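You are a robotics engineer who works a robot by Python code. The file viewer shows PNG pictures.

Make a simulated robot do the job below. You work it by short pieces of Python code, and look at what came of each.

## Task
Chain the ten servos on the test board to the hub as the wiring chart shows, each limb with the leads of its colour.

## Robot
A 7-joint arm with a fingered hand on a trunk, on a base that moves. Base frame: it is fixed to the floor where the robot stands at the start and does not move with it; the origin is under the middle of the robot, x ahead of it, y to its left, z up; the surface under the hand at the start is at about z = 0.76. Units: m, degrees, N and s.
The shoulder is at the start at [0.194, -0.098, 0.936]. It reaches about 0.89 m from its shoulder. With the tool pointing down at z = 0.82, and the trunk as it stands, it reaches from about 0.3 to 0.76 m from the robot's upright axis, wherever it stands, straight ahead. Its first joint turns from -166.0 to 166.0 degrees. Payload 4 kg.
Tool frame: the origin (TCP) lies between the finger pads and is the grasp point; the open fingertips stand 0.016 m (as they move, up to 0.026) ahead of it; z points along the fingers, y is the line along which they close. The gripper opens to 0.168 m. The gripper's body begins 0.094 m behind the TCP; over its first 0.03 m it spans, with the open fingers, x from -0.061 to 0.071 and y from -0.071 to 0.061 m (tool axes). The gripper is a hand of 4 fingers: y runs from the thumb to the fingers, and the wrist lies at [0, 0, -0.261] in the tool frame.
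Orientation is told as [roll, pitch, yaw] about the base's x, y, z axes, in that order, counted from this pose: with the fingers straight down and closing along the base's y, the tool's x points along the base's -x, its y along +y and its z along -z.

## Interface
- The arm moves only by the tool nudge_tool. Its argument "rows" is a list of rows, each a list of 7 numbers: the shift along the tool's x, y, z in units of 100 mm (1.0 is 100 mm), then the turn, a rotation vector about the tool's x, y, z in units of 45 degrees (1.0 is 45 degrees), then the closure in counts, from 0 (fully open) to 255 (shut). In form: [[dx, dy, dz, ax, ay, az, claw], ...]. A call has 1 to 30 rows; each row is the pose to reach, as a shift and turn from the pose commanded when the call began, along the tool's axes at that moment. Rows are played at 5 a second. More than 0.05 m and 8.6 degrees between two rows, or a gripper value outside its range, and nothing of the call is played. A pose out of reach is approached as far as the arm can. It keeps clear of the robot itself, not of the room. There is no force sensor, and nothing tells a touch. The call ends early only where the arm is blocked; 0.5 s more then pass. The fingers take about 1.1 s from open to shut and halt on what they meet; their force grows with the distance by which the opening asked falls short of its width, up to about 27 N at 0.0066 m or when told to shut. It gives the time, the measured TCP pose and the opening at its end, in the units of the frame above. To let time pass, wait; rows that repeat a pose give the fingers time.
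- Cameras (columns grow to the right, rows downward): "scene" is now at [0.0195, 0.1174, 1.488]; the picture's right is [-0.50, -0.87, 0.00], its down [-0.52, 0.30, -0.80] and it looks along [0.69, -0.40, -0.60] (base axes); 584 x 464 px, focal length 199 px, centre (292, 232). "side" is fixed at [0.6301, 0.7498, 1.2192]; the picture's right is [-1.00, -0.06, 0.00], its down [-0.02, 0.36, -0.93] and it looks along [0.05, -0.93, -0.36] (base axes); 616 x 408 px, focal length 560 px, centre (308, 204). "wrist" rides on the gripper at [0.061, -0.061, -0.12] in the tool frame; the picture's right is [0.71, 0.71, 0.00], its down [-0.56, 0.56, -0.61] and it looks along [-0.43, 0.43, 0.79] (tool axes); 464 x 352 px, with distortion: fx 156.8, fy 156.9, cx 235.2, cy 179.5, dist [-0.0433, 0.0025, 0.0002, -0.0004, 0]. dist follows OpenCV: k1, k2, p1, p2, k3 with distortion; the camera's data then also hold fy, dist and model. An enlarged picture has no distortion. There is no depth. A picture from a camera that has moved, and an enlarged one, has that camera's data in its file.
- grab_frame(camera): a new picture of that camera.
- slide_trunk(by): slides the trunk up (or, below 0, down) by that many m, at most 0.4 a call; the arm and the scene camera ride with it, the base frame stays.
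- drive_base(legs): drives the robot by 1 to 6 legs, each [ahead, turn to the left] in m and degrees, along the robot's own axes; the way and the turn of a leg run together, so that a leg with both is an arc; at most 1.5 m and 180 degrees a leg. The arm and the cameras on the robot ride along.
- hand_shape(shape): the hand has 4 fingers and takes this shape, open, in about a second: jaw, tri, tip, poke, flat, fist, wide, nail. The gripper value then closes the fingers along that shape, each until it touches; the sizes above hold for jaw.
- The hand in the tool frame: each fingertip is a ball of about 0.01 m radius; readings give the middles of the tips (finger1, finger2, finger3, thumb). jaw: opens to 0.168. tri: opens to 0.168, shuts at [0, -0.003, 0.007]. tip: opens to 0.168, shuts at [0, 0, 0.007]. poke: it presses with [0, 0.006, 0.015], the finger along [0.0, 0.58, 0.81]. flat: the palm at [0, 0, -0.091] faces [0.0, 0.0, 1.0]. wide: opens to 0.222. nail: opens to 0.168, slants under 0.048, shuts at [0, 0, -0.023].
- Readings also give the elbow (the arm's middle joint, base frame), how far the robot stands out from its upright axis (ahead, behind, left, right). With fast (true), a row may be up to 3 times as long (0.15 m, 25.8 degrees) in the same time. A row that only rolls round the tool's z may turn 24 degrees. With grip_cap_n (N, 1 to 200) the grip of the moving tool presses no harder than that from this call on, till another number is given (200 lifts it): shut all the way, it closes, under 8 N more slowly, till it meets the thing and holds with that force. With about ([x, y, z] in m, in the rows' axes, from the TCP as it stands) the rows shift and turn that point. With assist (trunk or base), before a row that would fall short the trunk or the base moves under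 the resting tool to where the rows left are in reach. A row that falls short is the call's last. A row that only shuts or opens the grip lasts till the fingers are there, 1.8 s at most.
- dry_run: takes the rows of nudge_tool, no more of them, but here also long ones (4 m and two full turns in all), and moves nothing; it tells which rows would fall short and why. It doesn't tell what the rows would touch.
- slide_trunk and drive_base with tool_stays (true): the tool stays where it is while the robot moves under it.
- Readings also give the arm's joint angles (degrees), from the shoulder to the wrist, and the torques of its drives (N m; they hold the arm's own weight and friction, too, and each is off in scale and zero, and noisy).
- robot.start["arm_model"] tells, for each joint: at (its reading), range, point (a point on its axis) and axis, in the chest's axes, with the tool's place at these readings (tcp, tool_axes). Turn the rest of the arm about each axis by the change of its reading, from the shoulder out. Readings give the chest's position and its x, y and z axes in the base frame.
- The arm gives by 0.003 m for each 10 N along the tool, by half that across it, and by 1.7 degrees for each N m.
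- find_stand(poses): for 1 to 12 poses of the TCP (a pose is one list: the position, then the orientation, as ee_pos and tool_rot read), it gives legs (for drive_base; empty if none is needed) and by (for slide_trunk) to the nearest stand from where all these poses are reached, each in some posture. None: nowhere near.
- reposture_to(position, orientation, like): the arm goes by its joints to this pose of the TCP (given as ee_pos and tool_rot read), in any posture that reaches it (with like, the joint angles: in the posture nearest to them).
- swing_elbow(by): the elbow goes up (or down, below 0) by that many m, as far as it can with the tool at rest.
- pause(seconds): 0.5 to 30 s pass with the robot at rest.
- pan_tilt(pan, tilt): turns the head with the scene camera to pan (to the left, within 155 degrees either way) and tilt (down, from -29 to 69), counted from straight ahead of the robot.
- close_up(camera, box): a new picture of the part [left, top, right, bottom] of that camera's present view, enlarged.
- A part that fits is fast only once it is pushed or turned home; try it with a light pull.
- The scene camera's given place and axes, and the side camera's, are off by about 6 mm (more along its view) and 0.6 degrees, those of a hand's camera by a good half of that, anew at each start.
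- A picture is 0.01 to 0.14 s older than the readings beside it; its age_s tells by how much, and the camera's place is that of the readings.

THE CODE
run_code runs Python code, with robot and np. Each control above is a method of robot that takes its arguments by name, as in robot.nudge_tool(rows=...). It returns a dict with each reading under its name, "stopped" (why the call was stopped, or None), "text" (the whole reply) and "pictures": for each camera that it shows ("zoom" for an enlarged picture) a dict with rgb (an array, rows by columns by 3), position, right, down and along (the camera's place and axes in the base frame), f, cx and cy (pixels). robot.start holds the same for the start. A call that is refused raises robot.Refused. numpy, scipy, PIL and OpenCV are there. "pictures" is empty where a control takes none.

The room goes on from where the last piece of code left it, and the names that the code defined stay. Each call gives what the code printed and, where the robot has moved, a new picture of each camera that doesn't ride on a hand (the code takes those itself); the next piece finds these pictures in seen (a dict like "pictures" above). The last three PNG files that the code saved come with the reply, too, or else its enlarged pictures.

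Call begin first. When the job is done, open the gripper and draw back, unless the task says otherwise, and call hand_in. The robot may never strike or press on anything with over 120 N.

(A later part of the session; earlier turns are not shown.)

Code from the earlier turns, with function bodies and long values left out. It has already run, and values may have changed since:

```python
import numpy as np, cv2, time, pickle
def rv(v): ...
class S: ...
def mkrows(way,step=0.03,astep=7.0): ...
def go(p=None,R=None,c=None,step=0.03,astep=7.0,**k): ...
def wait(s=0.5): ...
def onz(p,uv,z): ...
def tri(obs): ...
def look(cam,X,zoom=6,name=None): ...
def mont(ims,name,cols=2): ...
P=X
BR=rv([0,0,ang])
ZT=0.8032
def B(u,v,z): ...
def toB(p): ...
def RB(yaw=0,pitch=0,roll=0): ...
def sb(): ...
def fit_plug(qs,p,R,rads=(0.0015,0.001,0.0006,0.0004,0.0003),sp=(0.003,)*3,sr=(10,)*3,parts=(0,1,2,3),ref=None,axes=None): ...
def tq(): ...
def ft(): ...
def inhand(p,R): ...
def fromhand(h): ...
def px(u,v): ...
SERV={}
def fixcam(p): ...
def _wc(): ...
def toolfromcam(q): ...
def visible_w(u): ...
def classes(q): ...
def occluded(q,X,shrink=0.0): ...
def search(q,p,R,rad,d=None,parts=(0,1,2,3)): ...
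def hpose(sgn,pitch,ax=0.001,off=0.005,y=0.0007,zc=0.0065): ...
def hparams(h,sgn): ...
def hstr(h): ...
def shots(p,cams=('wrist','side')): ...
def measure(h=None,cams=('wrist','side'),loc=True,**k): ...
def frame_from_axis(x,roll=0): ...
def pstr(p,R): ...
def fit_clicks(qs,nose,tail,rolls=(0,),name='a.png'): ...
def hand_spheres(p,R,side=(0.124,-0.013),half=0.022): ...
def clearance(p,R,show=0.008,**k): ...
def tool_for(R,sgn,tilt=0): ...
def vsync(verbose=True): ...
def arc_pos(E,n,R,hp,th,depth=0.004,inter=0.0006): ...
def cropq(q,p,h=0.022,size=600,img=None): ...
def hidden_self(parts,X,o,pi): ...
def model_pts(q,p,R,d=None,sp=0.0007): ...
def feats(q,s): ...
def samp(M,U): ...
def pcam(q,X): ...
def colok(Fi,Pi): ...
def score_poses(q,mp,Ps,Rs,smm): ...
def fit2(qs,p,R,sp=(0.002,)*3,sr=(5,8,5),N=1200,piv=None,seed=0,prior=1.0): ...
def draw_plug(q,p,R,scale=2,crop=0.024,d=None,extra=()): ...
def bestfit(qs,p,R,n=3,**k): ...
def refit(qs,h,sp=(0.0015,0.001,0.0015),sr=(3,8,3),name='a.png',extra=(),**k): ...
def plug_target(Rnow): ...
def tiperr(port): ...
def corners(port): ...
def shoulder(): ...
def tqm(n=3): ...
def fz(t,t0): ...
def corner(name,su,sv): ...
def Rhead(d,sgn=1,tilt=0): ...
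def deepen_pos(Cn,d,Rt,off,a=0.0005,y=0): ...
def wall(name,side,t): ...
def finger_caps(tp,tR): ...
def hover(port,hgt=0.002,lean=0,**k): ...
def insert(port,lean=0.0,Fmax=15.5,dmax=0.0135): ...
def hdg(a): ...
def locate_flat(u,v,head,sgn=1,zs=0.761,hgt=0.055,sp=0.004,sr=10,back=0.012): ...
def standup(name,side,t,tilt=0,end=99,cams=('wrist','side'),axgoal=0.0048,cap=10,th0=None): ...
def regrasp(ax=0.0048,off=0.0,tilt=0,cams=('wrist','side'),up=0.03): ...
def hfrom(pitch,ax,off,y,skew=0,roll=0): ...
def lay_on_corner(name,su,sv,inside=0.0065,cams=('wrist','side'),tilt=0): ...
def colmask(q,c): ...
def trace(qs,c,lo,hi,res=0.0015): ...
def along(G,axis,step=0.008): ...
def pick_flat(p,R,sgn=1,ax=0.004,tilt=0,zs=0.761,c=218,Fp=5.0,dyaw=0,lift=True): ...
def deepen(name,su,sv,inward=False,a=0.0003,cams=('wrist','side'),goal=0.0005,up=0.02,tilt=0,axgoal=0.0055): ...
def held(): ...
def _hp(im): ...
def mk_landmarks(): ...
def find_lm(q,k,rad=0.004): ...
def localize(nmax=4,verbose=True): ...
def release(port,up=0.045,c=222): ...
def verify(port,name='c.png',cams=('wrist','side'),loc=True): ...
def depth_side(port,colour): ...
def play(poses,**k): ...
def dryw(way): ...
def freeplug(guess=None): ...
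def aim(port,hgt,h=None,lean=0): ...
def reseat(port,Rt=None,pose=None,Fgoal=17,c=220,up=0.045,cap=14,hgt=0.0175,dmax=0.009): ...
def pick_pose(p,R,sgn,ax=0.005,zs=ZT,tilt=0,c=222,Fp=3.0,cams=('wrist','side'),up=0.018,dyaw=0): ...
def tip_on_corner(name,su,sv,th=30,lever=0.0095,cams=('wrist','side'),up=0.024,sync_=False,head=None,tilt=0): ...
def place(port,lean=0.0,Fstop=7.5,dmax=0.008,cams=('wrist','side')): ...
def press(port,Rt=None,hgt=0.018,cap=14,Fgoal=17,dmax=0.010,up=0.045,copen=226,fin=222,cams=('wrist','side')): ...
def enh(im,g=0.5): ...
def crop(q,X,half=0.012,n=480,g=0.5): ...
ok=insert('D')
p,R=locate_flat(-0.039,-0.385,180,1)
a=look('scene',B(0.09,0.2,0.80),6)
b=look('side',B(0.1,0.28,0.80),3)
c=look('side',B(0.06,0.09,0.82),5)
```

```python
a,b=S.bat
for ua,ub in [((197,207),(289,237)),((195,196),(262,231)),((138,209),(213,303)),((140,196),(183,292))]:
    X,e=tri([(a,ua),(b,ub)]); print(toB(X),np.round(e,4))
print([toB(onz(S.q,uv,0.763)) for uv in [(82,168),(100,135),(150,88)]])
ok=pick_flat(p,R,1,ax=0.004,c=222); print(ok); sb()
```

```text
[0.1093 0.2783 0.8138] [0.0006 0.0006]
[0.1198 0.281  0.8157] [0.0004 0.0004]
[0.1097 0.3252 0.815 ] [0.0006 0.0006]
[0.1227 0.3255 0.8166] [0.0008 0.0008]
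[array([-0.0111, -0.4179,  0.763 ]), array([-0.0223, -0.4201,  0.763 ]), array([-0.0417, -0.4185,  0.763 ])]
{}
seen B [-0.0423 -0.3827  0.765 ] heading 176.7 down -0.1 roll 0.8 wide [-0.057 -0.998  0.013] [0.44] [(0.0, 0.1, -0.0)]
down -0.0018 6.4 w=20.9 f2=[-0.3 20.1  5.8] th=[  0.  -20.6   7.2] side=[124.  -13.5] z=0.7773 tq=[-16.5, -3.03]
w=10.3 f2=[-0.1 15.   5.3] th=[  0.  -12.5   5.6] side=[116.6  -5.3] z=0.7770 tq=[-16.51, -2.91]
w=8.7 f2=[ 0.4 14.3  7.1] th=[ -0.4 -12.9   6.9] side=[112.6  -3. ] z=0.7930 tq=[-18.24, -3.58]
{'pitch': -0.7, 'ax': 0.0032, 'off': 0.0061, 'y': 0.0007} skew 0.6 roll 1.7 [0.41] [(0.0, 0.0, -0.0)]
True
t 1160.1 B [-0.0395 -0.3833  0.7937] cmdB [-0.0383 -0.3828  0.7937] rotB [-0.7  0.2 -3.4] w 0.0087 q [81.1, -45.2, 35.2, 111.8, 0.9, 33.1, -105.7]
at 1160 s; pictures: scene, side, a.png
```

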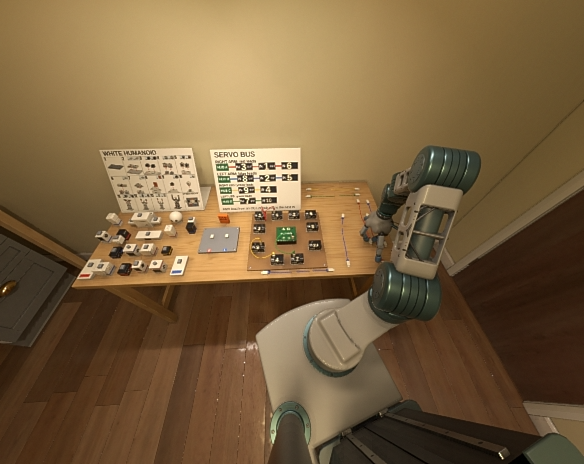

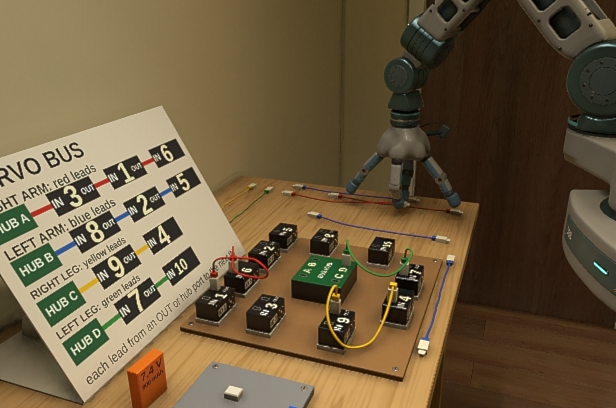

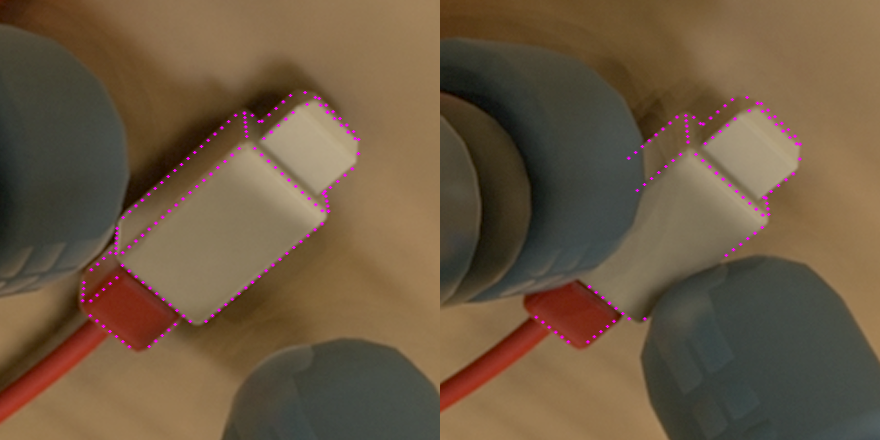

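```python
src='''
def hand_spheres(p,R,side=(0.124,-0.013),half=0.022):
    out=[]
    for s in(1,-1):
        t=np.array([s*side[0],0,side[1]]); b=np.array([s*0.035,0,-0.105]); e=b-t; L=np.linalg.norm(e); e/=L; nn=np.array([-e[2]*s,0,e[0]*s]); nn*=np.sign(nn[0]*s)
        k=t+e*L*0.46+nn*np.sqrt(max(0,0.066**2-(L/2)**2))*0.6
        out+=[('side%+d'%s,t,0.0105)]+[('side%+d'%s,t+(k-t)*a,0.0125) for a in np.linspace(0.13,1,7)]+[('side%+d'%s,k+(b-k)*a,0.0125) for a in np.linspace(0.2,1,5)]
        t=np.array([0,s*half,0.007]); d=np.array([0,s*0.55,-0.83])
        out+=[('pinch%+d'%s,t,0.0095)]+[('pinch%+d'%s,t+d*l,0.013) for l in np.arange(0.009,0.07,0.01)]
    out+=[('palm',np.array([0,0,-0.135]),0.06),('cam',np.array([0.066,-0.066,-0.13]),0.035),('wrist',np.array([0,0,-0.26]),0.06)]
    return [(n,p+R@c,r) for n,c,r in out]
def clearance(p,R,show=0.008,arch=0.029,skip=(),**k):
    boxes={'s'+n:(b[0],b[1],b[2],b[3],0.76,ZT) for n,b in SERV.items()}
    boxes['board']=(-0.16,0.16,-0.169,0.169,0.76,0.769); boxes['table']=(-0.2,0.45,-0.49,1,0.7,0.761)
    boxes['battery']=(0.107,0.124,0.277,0.327,0.76,0.817); boxes['plate']=(-0.07,0.065,0.22,0.395,0.76,0.769); boxes['peg']=(0.016,0.034,0.27,0.29,0.76,0.778); boxes['wall']=(0.40,0.6,-2,2,0,3)
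    for n in S.used:
        if n not in skip: u,v,_=toB(P[n]); boxes['plug_'+n]=(u-0.0065,u+0.0065,v-0.004,v+0.004,ZT,ZT+arch)
    sp=hand_spheres(p,R,**k); N=np.array([s[0] for s in sp]); C=toB(np.array([s[1] for s in sp])); r=np.array([s[2] for s in sp]); D={}
    for bn,b in boxes.items(): D[bn]=np.linalg.norm(np.maximum(0,np.maximum(np.array(b[0::2])-C,C-np.array(b[1::2]))),axis=1)-r
    a=np.array([0.178,0.761]); e=np.array([0.3284,1.0255])-a; t=np.clip((C[:,[0,2]]-a)@e/(e@e),0,1)
    D['chart']=np.hypot(np.linalg.norm(C[:,[0,2]]-a-t[:,None]*e,axis=1),np.maximum(0,-0.082-C[:,1]))-r
    return {f'{n}/{bn}':round(float(d[N==n].min())*1e3,1) for bn,d in D.items() if d.min()<show for n in sorted(set(N[d<show]))}
def pathclear(p,R,arch=0.045,show=0.003):
    f=np.array(S.r['fingertips']); res={}
    for pp,RR,_ in mkrows([(np.array(p,float),R,0)],0.006,3):
        for k,v in clearance(pp,RR,show=show,arch=arch,side=(f[0,0],f[0,2]),half=(f[1,1]-f[3,1])/2).items(): res[k]=min(res.get(k,99),v)
    return res
def gs(p=None,R=None,arch=0.045,lim=0,**k):
    """go, after checking the way against the seated plugs, servos and the like"""
    p=S.cp if p is None else p; R=S.cR if R is None else R; c=pathclear(p,R,arch)
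    if c: print('way',c)
    assert all(v>=lim for v in c.values()),'way not clear'
    return go(p,R,**k)
'''
open('lib34.py','w').write(src); exec(src)
go(B(-0.045,-0.383,0.835),step=0.006); gs(B(-0.09,-0.33,0.84),RB(-25),step=0.007,astep=4); gs(B(-0.10,-0.25,0.845),RB(-45),step=0.007,astep=4); wait(0.5); held()
gs(B(-0.10,-0.125,0.845),RB(-45),step=0.007,astep=4); gs(B(-0.0786,-0.0983,0.84),step=0.007); wait(0.5); held(); print(ft())
deepen('10',-1,1); sb()
```

```text
w=7.2 f2=[ 0.3 14.7  7. ] th=[ -0.2 -15.1   6.9] side=[112.6  -3. ] z=0.8393 tq=[-13.47, -3.45]
{'pinch+1/s10': 0.8, 'pinch-1/s10': 0.8}
loc 8 d [-0.8 -0.   0.7] sig [0.13 0.27 0.28] res 9.1 tcp-cmd [-0.69 -0.31  0.13]
{'pitch': -0.4, 'ax': 0.003, 'off': 0.0073, 'y': -0.0001} skew 0.9 roll 1.5 [0.44, 0.33] [(0.0, 0.1, -0.0)]
{'pitch': 3.8, 'ax': 0.0041, 'off': 0.0017, 'y': -0.0007} skew 0.2 roll 0.9 [0.47, 0.4] [(0.0, 0.1, -0.0)]
{'pitch': 3.6, 'ax': 0.0037, 'off': -0.001, 'y': -0.0002} skew 0.8 roll 1.1 [0.48, 0.38] [(0.0, 0.0, -0.0)]
{'pitch': 1.7, 'ax': 0.0037, 'off': -0.001, 'y': -0.0001} skew 0.8 roll 0.3 [0.47, 0.35] [(0.0, 0.0, -0.0)]
w=7.4 f2=[ 0.2 12.4  5.9] th=[  0.1 -10.4   5.4] side=[112.6  -3. ] z=0.8366 tq=[-13.01, -3.63]
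t 1183.7 B [-0.0779 -0.0982  0.8366] cmdB [-0.0779 -0.0982  0.8366] rotB [ -0.4   0.3 -44.8] w 0.0074 q [59.1, -67.7, 16.2, 132.5, -0.1, 31.7, -19.2]
at 1184 s; pictures: scene, side, a.png
```

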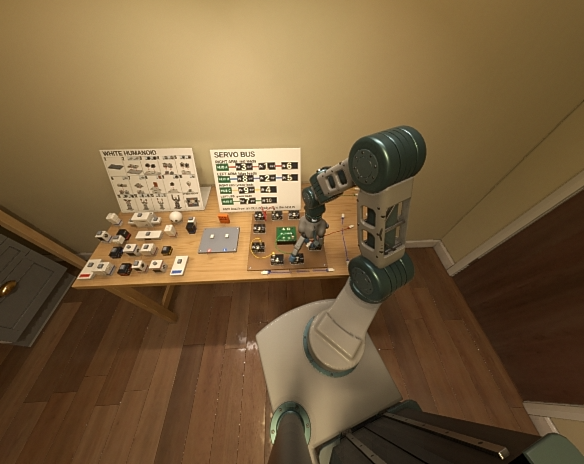

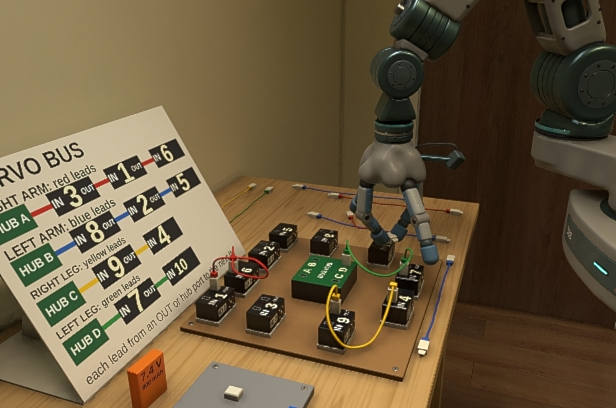

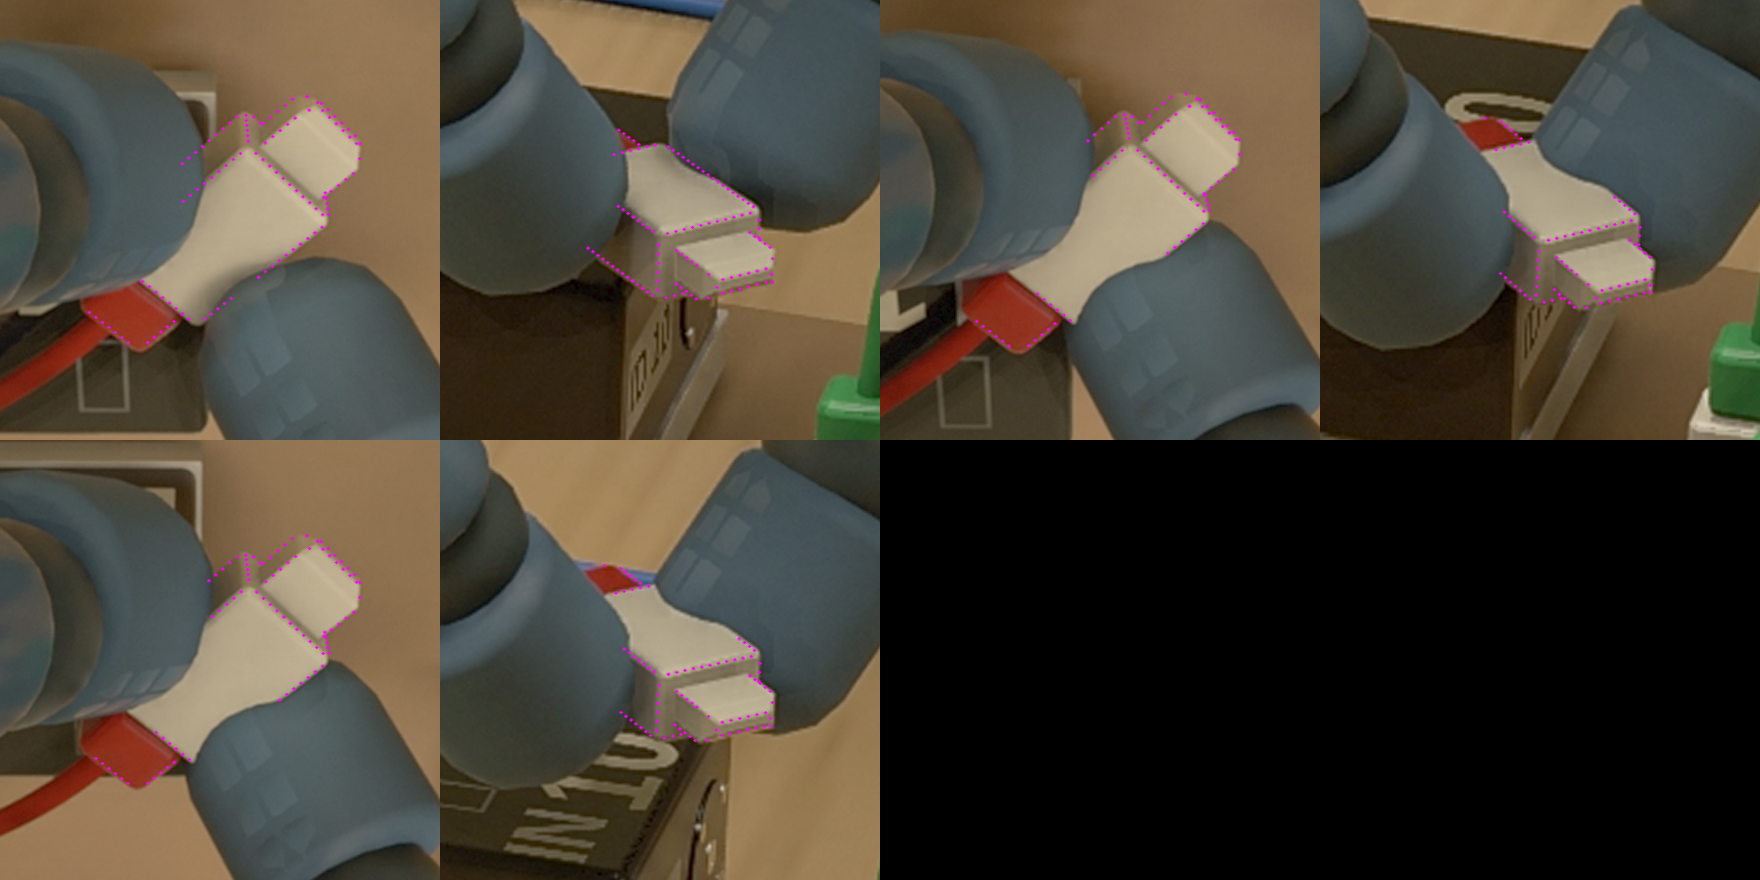

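```python
h=tip_on_corner('10',-1,1,th=30); I=S.ims
gs(B(-0.085,-0.105,0.842),step=0.005); gs(B(-0.075,-0.185,0.842),step=0.007); gs(B(-0.062,-0.185,0.842),RB(-90),step=0.007,astep=4)
standup('10','R',-0.062,0,end=100,cap=4); sb()
```

```text
{}
{'pitch': 26.3, 'ax': 0.0034, 'off': -0.002, 'y': -0.0} skew 0.7 roll -0.5 [0.53, 0.48] [(0.0, 0.1, -0.0), (0.0, 0.1, -0.0)]
{}
loc 4 d [0.5 0.4 0.7] sig [0.15 0.2  0.2 ] res 7.1 tcp-cmd [-0.42 -0.97  0.47]
{'pitch': 24.4, 'ax': 0.0034, 'off': -0.0, 'y': 0.0007} skew -0.5 roll -1.3 [0.5, 0.44] [(0.7, 1.3, -1.8)]
{'pitch': 49.1, 'ax': 0.0026, 'off': -0.0002, 'y': 0.0004} skew -0.7 roll 0.1 [0.4, 0.35] [(0.0, 0.2, -0.9)]
{'pitch': 92.2, 'ax': 0.002, 'off': 0.001, 'y': 0.0002} skew -0.9 roll -1.4 [0.47, 0.4] [(0.0, 0.0, -0.0), (0.0, 0.0, -0.0), (0.0, 0.1, -0.0)]
w=5.4 f2=[-0.2 11.5  6. ] th=[ -0.8 -11.4   6.9] side=[107.2   0.2] z=0.8357 tq=[-13.01, -3.5]
t 1212.0 B [-0.0612 -0.1554  0.8357] cmdB [-0.0612 -0.1554  0.8357] rotB [  0.4   0.2 -89.9] w 0.0054 q [61.4, -58.6, 16.2, 132.7, -0.2, 30.9, 14.5]
at 1212 s; pictures: scene, side, a.png
```

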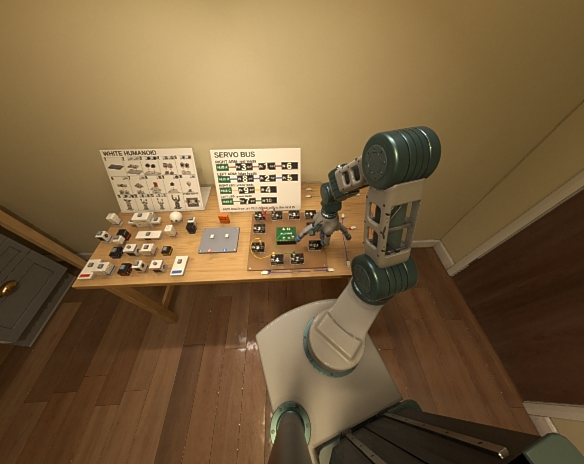

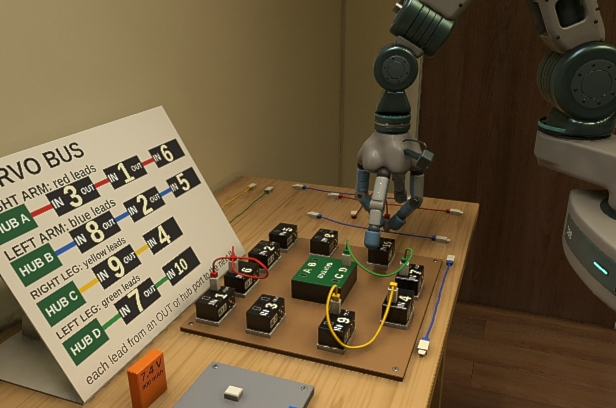

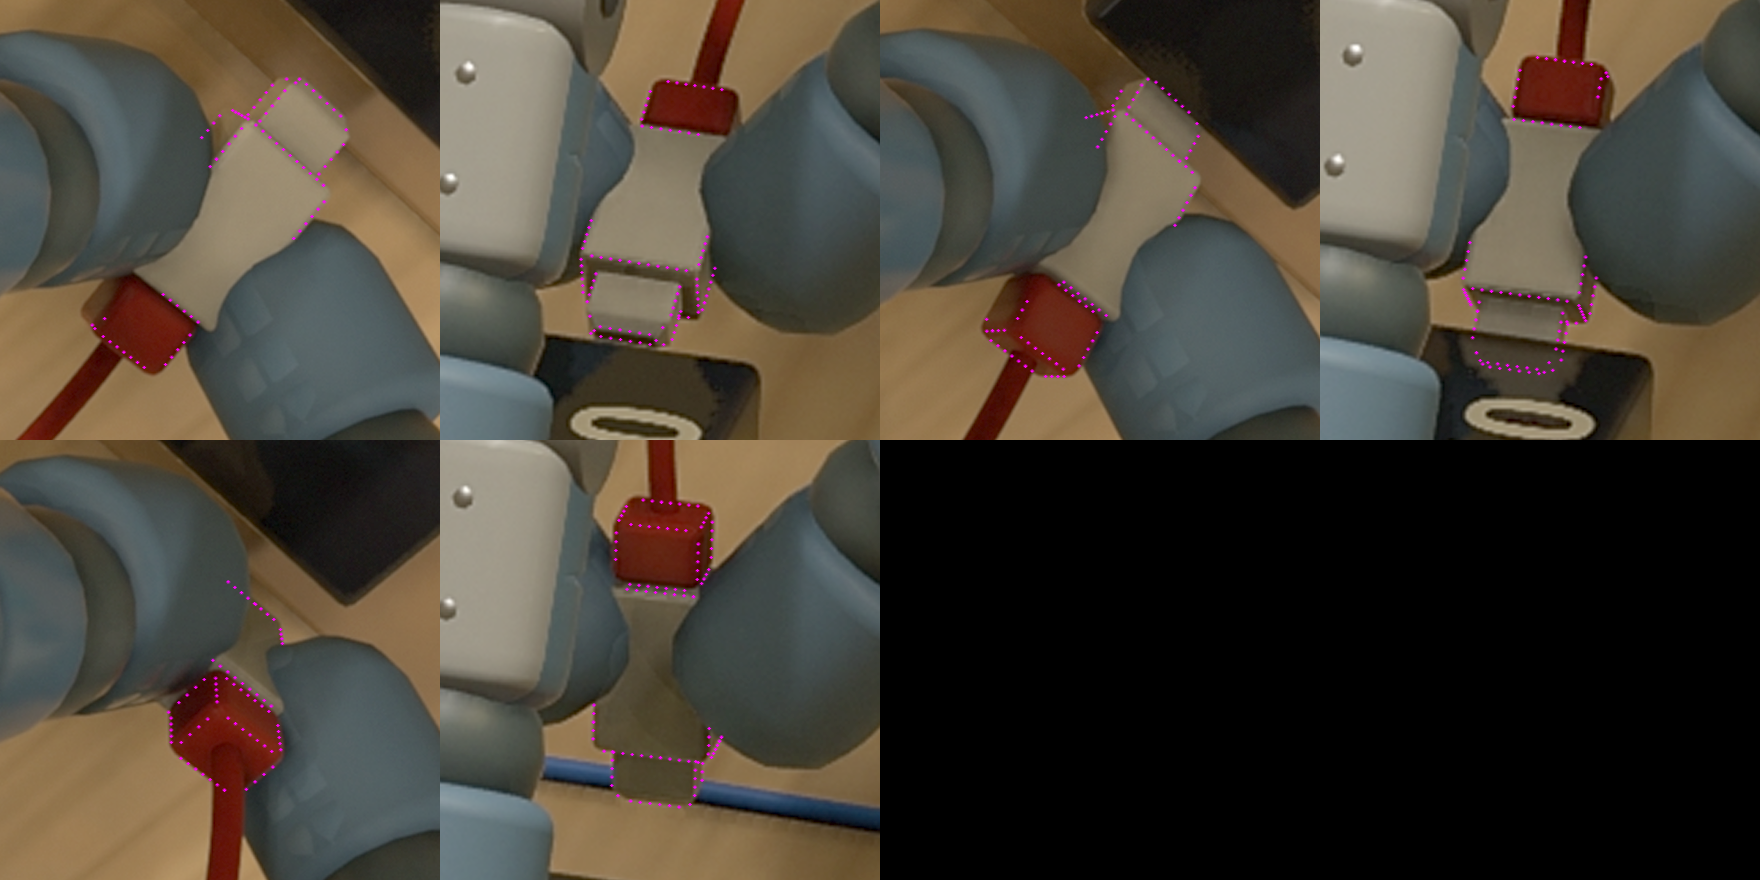

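```python
gs(B(-0.055,-0.18,0.90),step=0.012); go(B(0.0,-0.27,1.02),step=0.015); go(B(0.02,-0.27,1.09),step=0.012); wait(0.5); held()
go(B(0.02,-0.12,1.09),step=0.012); go(B(0.015,0.02,1.09),step=0.008); go(B(0.015,0.02,1.06),step=0.005); wait(3); sb(); S.corr=None
g=freeplug(); 
def freefit(qs,g):
    best=None
    for yaw in (0,60,120):
        Rp=BR@rv([0,0,yaw])@np.c_[[0,0,-1.],[0,1.,0],[1.,0,0]]
        r=fit2(qs,g,Rp,sp=(0.004,0.01,0.01),sr=(20,4,4),N=2500)
        if best is None or r[3]>best[3]: best=r
    p,R,sc=bestfit(qs,best[0],best[1],n=2,sp=(0.001,)*3,sr=(15,4,4)); w=BR.T@R[:,1]
    print('free tip',toB(p+R[:,0]*0.017),'from tcp',toB(p+R[:,0]*0.017)-toB(S.p),'wide axis',round(np.degrees(np.arctan2(w[1],w[0]))%180),sc); return p,R
```

```text
t 1230.9 B [0.0154 0.0198 1.0629] cmdB [0.015 0.02  1.06 ] rotB [  0.1   0.2 -89.9] w 0.006 q [37.0, -50.3, 9.5, 89.8, -0.6, 80.4, 31.0]
at 1231 s; pictures: scene, side, a.png
```

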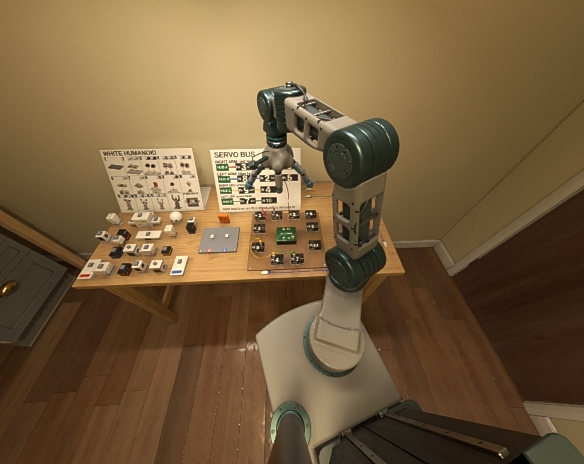

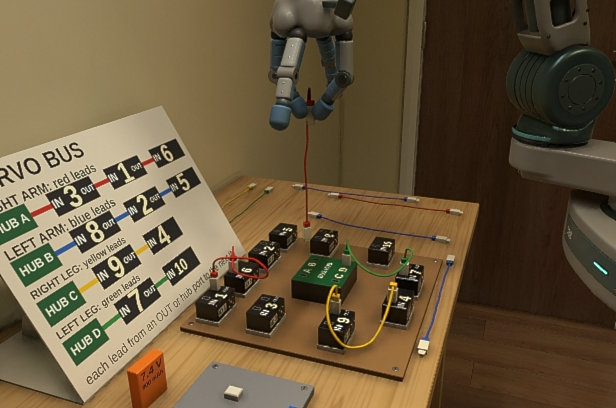

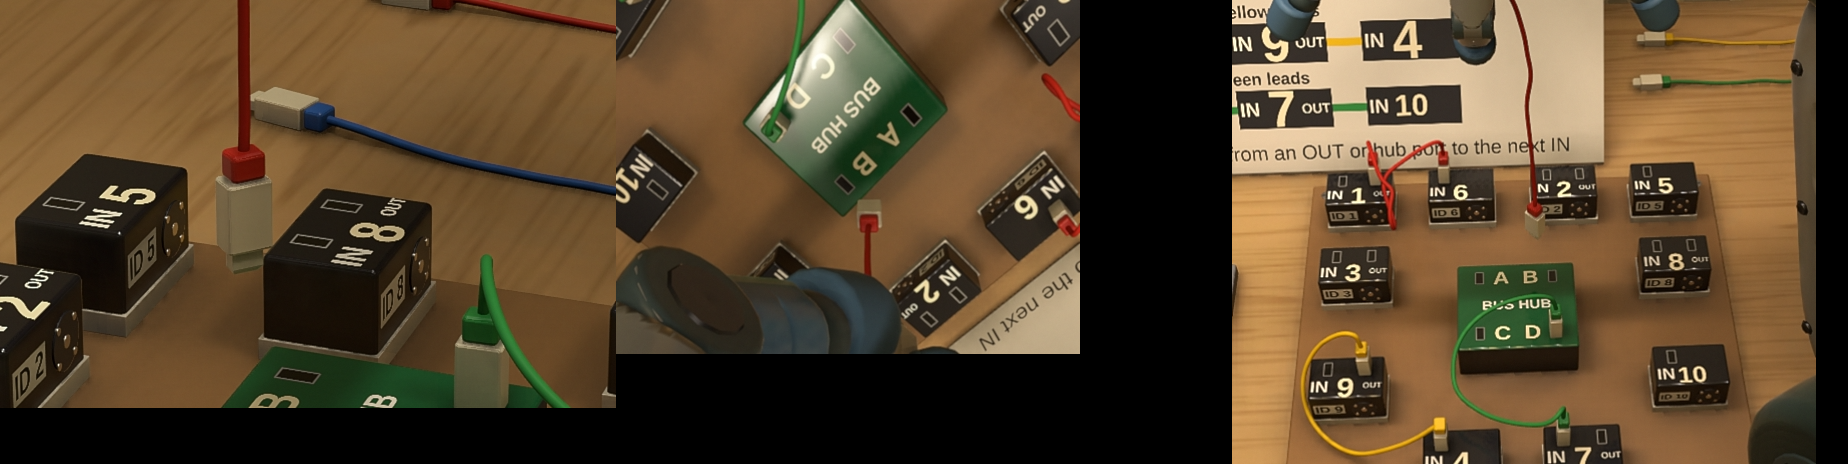

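```python
a,b,c=S.fq
X,e=tri([(a,(244,215)),(b,(254,212))]); print(toB(X),e)
for q in S.fq: q['caps']=finger_caps(S.p,S.R)
p,R=freefit([a,b],X); I=[draw_plug(q,p,R) for q in (a,b)]
S.p,S.R=toolfromcam(b); measure(loc=False,n=2); mont(I+S.ims,'a.png',4)
```

```text
[ 0.0362 -0.0149  0.8549] [5.8473372227412874e-05, 5.847337222746215e-05]
free tip [ 0.0361 -0.0149  0.8389] from tcp [ 0.0207 -0.0347 -0.224 ] wide axis 50 [0.44, 0.36]
{'pitch': 81.2, 'ax': 0.0017, 'off': -0.0005, 'y': 0.0001} skew -3.1 roll -0.4 [0.35, 0.43] [(0.0, 0.1, -0.0)]
at 1231 s; pictures: a.png
```

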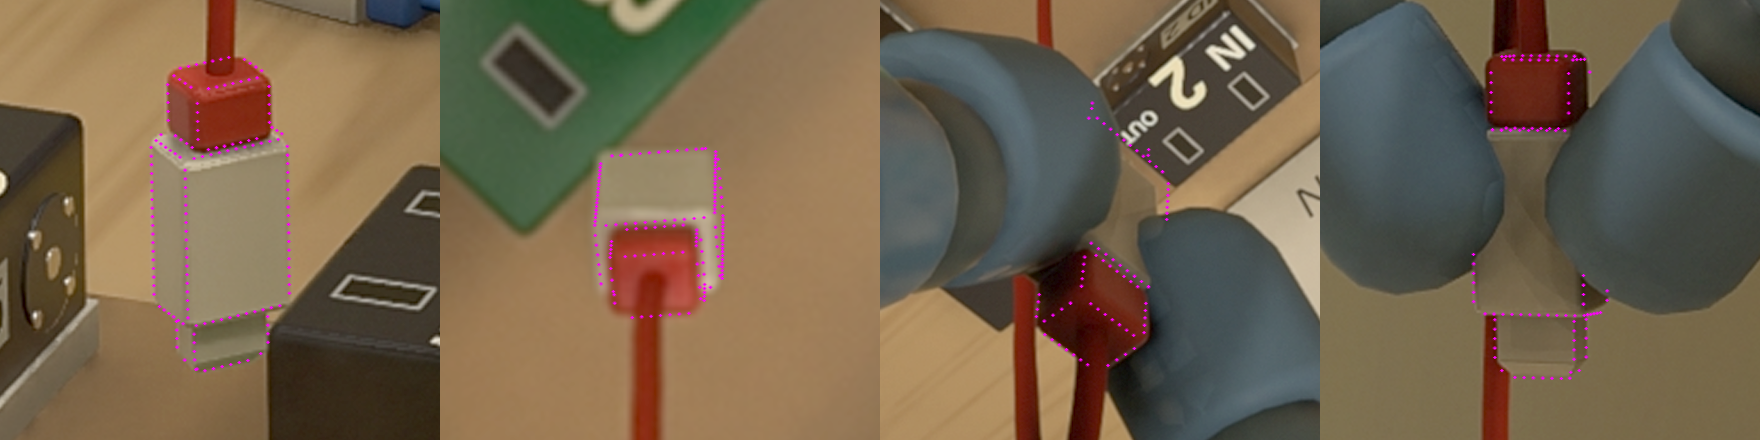

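```python
def lay(tip,off,direction,R,zs=ZT,steps=((0.007,0.000),(0.03,0.005),(0.057,0.011),(0.078,0.027)),view=None):
    """tip: (u,v) touch-down; off: free tip minus TCP (board axes); direction: where the hand draws to (deg)"""
    h0=B(tip[0]-off[0],tip[1]-off[1],zs-off[2]); d=hdg(direction); I=[]; view=B(tip[0],tip[1],zs+0.025) if view is None else view
    go(h0+[0,0,0.012],R,step=0.004,astep=3); wait(2); I.append(look('side',view,5))
    for i,(s,dz) in enumerate(steps):
        go(h0+d*s-[0,0,dz],step=0.004)
        if i: wait(0.5); I.append(look('side',view,5))
    mont(I,'a.png',2); sb()
lay((0.013,-0.012),(0.004,-0.040,-0.224),97,RB(-115))
```

```text
t 1243.5 B [0.0005 0.104  1.0024] cmdB [-0.0005  0.1054  1.0002] rotB [  -0.2    0.4 -115. ] w 0.006 q [29.1, -51.8, 15.0, 94.6, -0.6, 70.1, 65.7]
at 1243 s; pictures: scene, side, a.png
```

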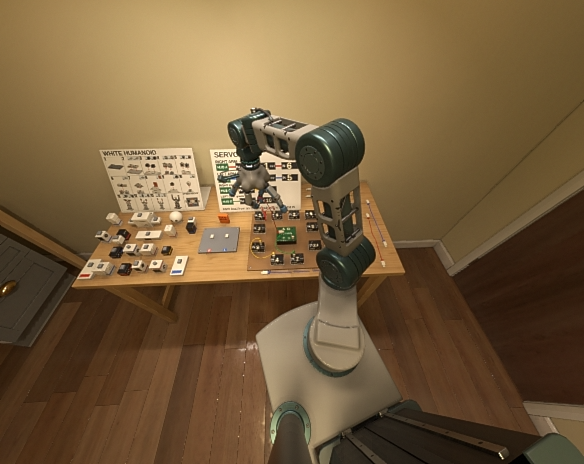

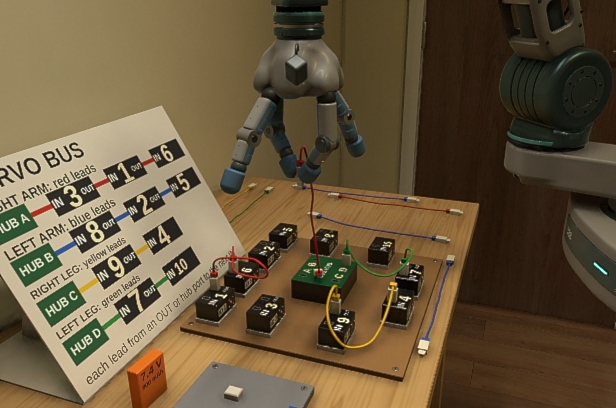

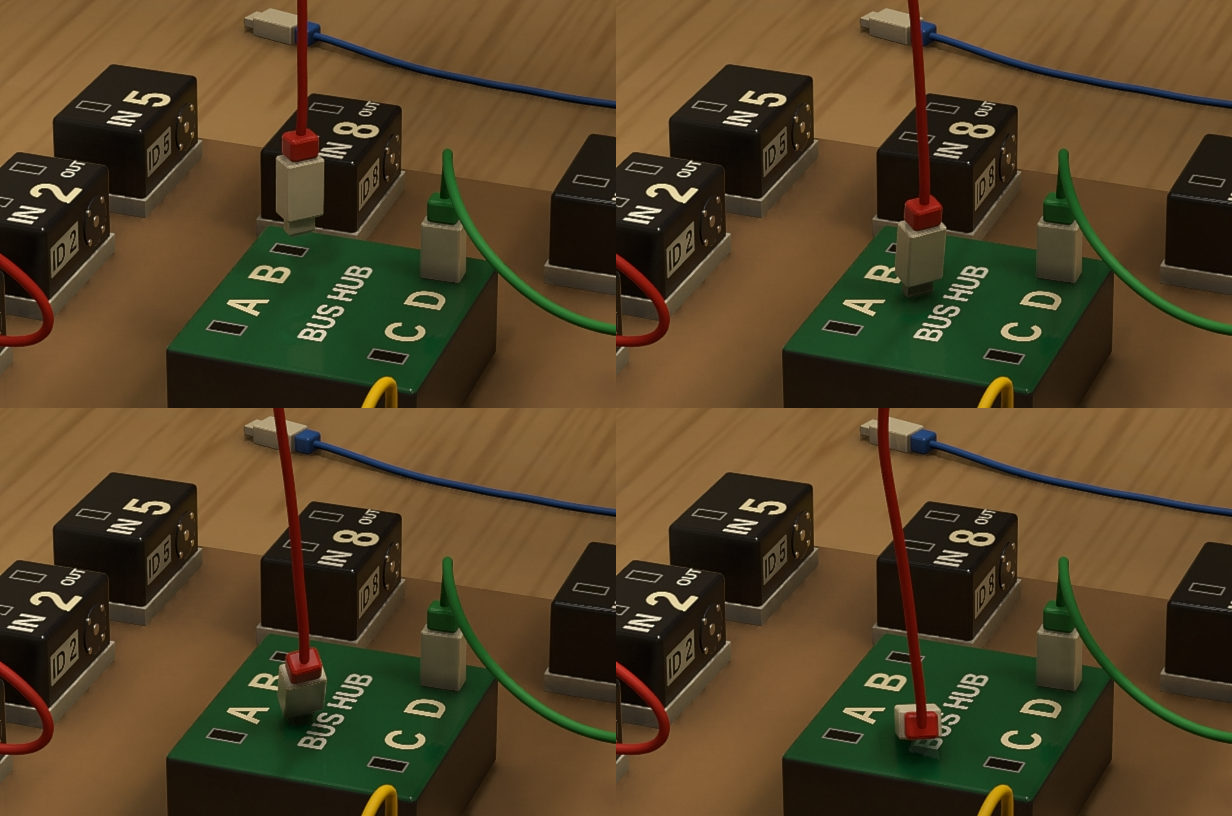

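```python
go(B(0.01,0.135,0.96),RB(-105),step=0.005,astep=3); go(B(0.025,0.145,0.92),RB(-95),step=0.005,astep=3); wait(0.5); a=look('side',B(0.03,0.08,0.84),4)
gs(B(0.033,0.125,0.875),RB(-90),step=0.005); wait(0.5); b=look('side',B(0.03,0.08,0.84),4)
gs(B(0.033,0.112,0.845),RB(-90),step=0.004); wait(0.5); c=look('side',B(0.03,0.08,0.84),4); vsync()
measure(loc=False,n=3); mont([a,b,c,look('wrist',B(0.04,0.08,0.81),2)]+S.ims,'a.png',3); sb()
```

```text
loc 12 d [ 1.1  1.1 -0. ] sig [0.25 0.22 0.13] res 19.6 tcp-cmd [ 0.51 -0.38  2.49]
{'pitch': 87.4, 'ax': 0.0022, 'off': 0.0006, 'y': 0.0001} skew -1.2 roll 0.5 [0.46, 0.34] [(0.0, 0.0, -0.0), (0.0, 0.0, -0.0)]
t 1254.5 B [0.0335 0.1116 0.8475] cmdB [0.0335 0.1116 0.8475] rotB [ -0.1   0.4 -90.3] w 0.006 q [30.0, -50.8, 35.7, 96.3, -0.4, 47.9, 38.6]
at 1254 s; pictures: scene, side, a.png
```

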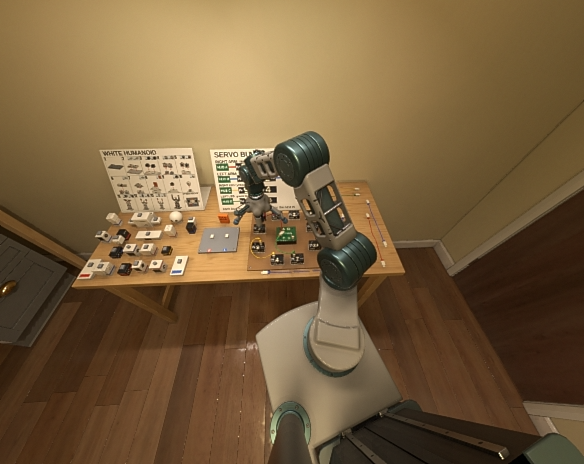

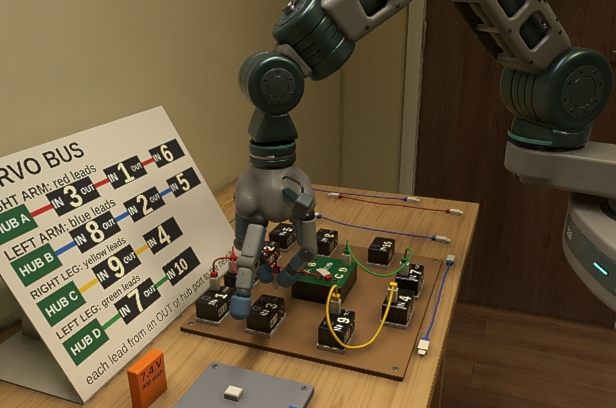

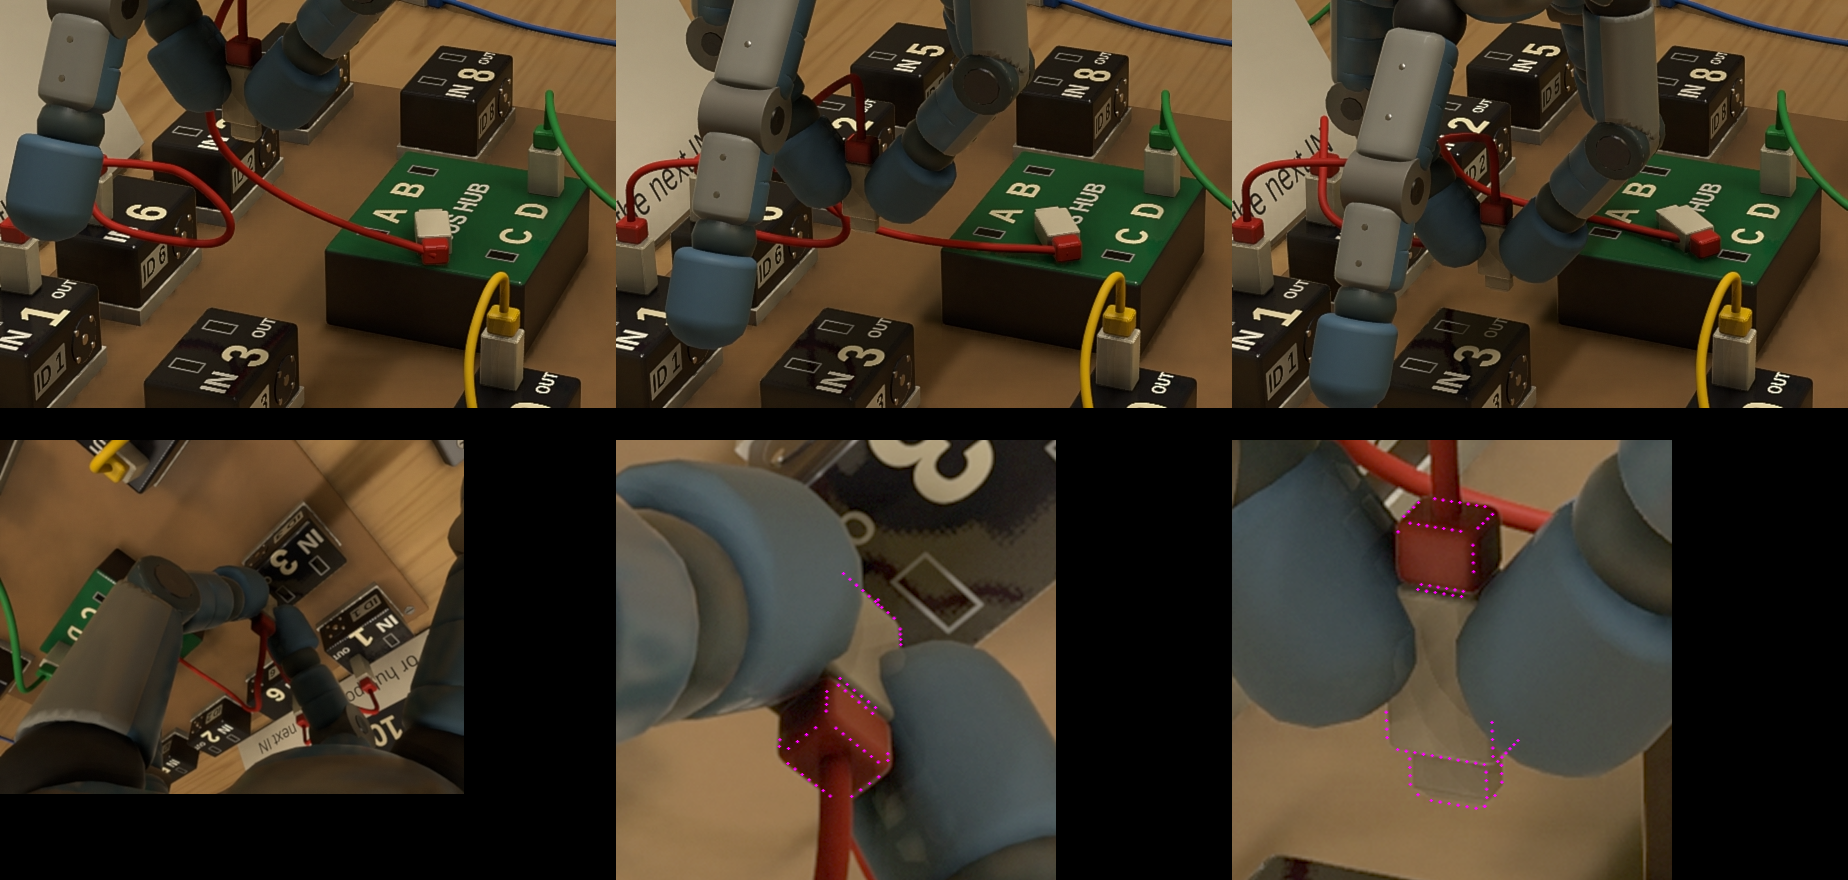

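```python
pt,Rt=aim('o3',0.004); go(pt-BR[:,0]*0.019,Rt,step=0.004); go(pt,step=0.003)
e,a=hover('o3',sr=(1.5,4,1.5),sp=(0.001,0.0007,0.001)); sb()
mont(S.ims+[look('side',B(0.06,0.09,0.83),5),look('wrist',B(0.06,0.08,0.81),2)],'a.png',2)
```

```text
rot [  1.2  -2.6 -89.5] {'pinch+1/s3': 2.2, 'pinch-1/s3': 1.4}
loc 13 d [ 0.5  0.5 -0.5] sig [0.16 0.14 0.1 ] res 18.6 tcp-cmd [0.18 1.41 0.14]
{'pitch': 87.5, 'ax': 0.002, 'off': 0.0005, 'y': -0.0002} skew -1.1 roll 1.7 [0.45, 0.32] [(0.1, 0.3, -0.6), (0.0, 0.2, -0.8)]
  o3: tip du -0.24 dv 1.61 dz 2.27 mm; tilt about u 0.3 v 0.2 yaw -1.4
t 1258.6 B [0.052  0.1141 0.831 ] cmdB [0.052  0.1141 0.831 ] rotB [  1.   -2.2 -89.8] w 0.006 q [27.5, -48.6, 40.2, 92.2, 3.5, 48.0, 35.6]
at 1259 s; pictures: scene, side, a.png
```

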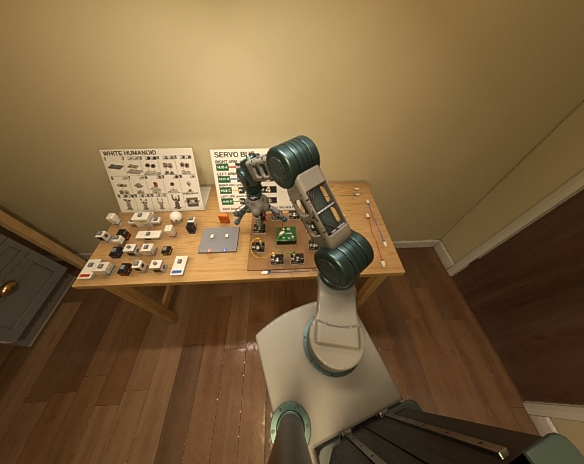

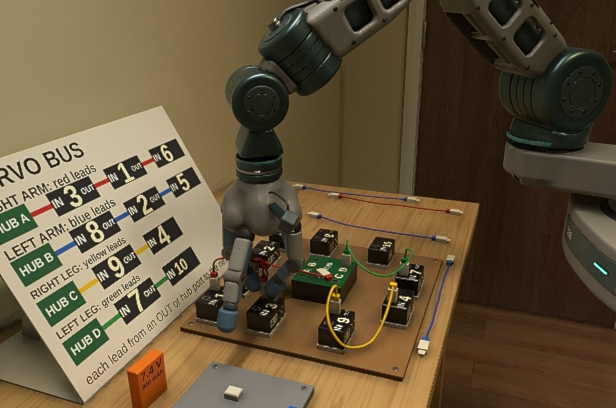

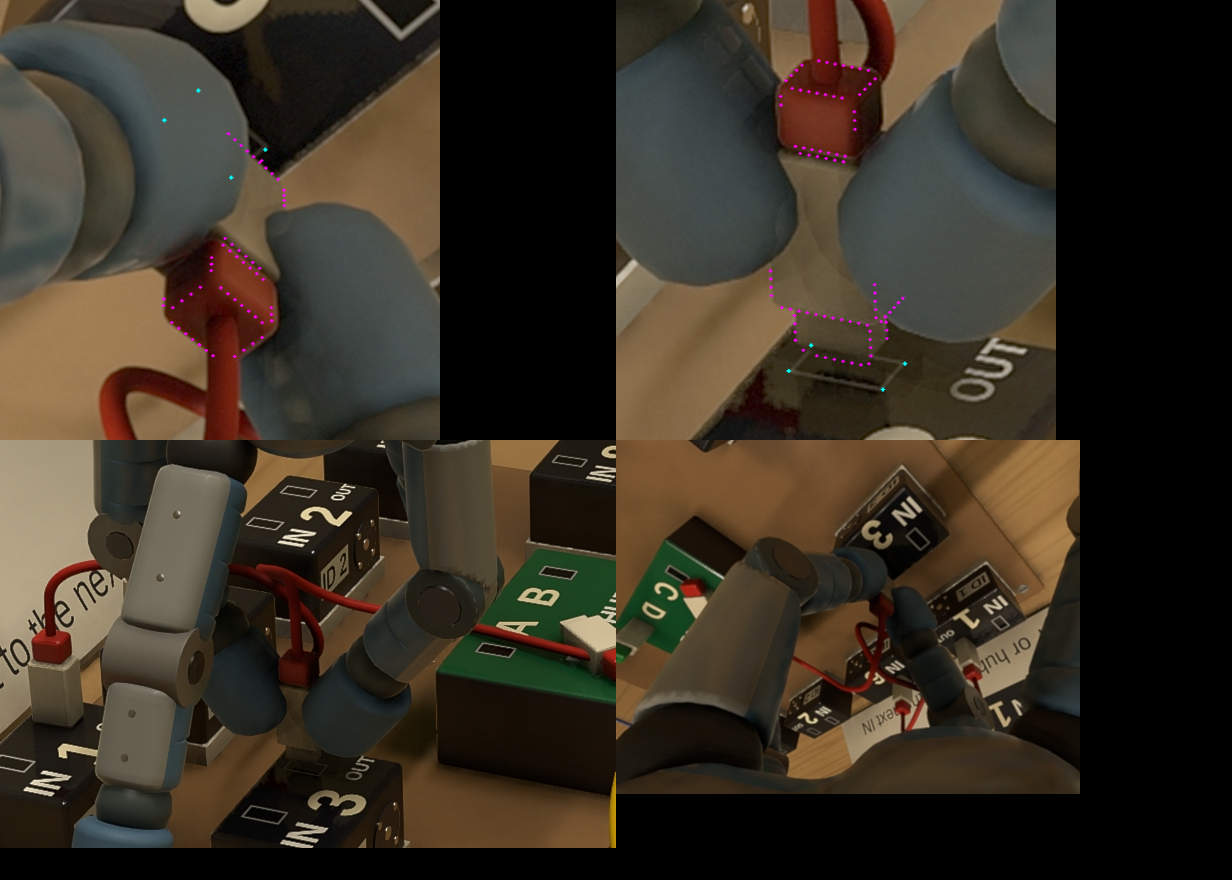

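```python
src='''
def fine(port,hgt=0.0012,tol=0.35,n=4,bias=(0,0)):
    for i in range(n):
        pt,Rt=aim(port,hgt); go(pt+BR@[bias[0],bias[1],0],Rt,step=0.001,astep=2); wait(0.5); vsync(False); S.pl=fromhand(S.h); e,a=tiperr(port)
        if np.hypot(e[0]-bias[0]*1e3,e[1]-bias[1]*1e3)<tol: break
    return e
def sink(port,depths,Fstop=6.5):
    """straight down from where the hand stands"""
    p0=S.cp.copy(); z0=(fromhand(S.h)[0]+fromhand(S.h)[1][:,0]*0.017-P[port])[2]; t0=tqm(2); log=[]; S.t0=t0
    for d in depths:
        go(p0-[0,0,z0+d],step=0.001); F=fz(tqm(1),t0); localize(verbose=False); p,R=fromhand(S.h); log.append((round(d*1e3,1),F,round(float((p+R[:,0]*0.017-P[port])[2])*1e3,1)))
        if F>Fstop: break
    print('sink',log); measure((S.h[0]-S.h[1][:,0]*0.0005,S.h[1]),loc=False,extra=corners(port),sp=(0.0012,0.0007,0.001),sr=(2,4,2)); return tiperr(port)
'''
open('lib35.py','w').write(src); exec(src)
fine('o3'); e,a=sink('o3',(0.001,0.002,0.003,0.004,0.005,0.006)); print(ft())
mont(S.ims+[crop(S.qs[1],P['o3']+[0,0,0.003])],'a.png',3)
```

```text
o3: tip du -0.11 dv -0.08 dz 1.91 mm; tilt about u 0.3 v 0.2 yaw -0.2
sink [(1.0, 3.3, -1.0), (2.0, 3.6, -1.6), (3.0, 1.2, -3.5), (4.0, 1.6, -5.1), (5.0, 4.1, -5.8), (6.0, 5.2, -6.1)]
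{'pitch': 81.2, 'ax': -0.002, 'off': 0.0003, 'y': -0.0018} skew 2.5 roll 1.5 [0.43, 0.35] [(0.0, 0.1, -0.0), (0.1, 0.3, -0.2)]
  o3: tip du -0.63 dv 0.80 dz -2.06 mm; tilt about u 6.8 v -3.2 yaw -0.1
w=6.5 f2=[ 0.  10.5  5.4] th=[  0.1 -12.5   6.8] side=[107.2   0.2] z=0.8226 tq=[-18.21, -3.83]
at 1270 s; pictures: scene, side, a.png
```

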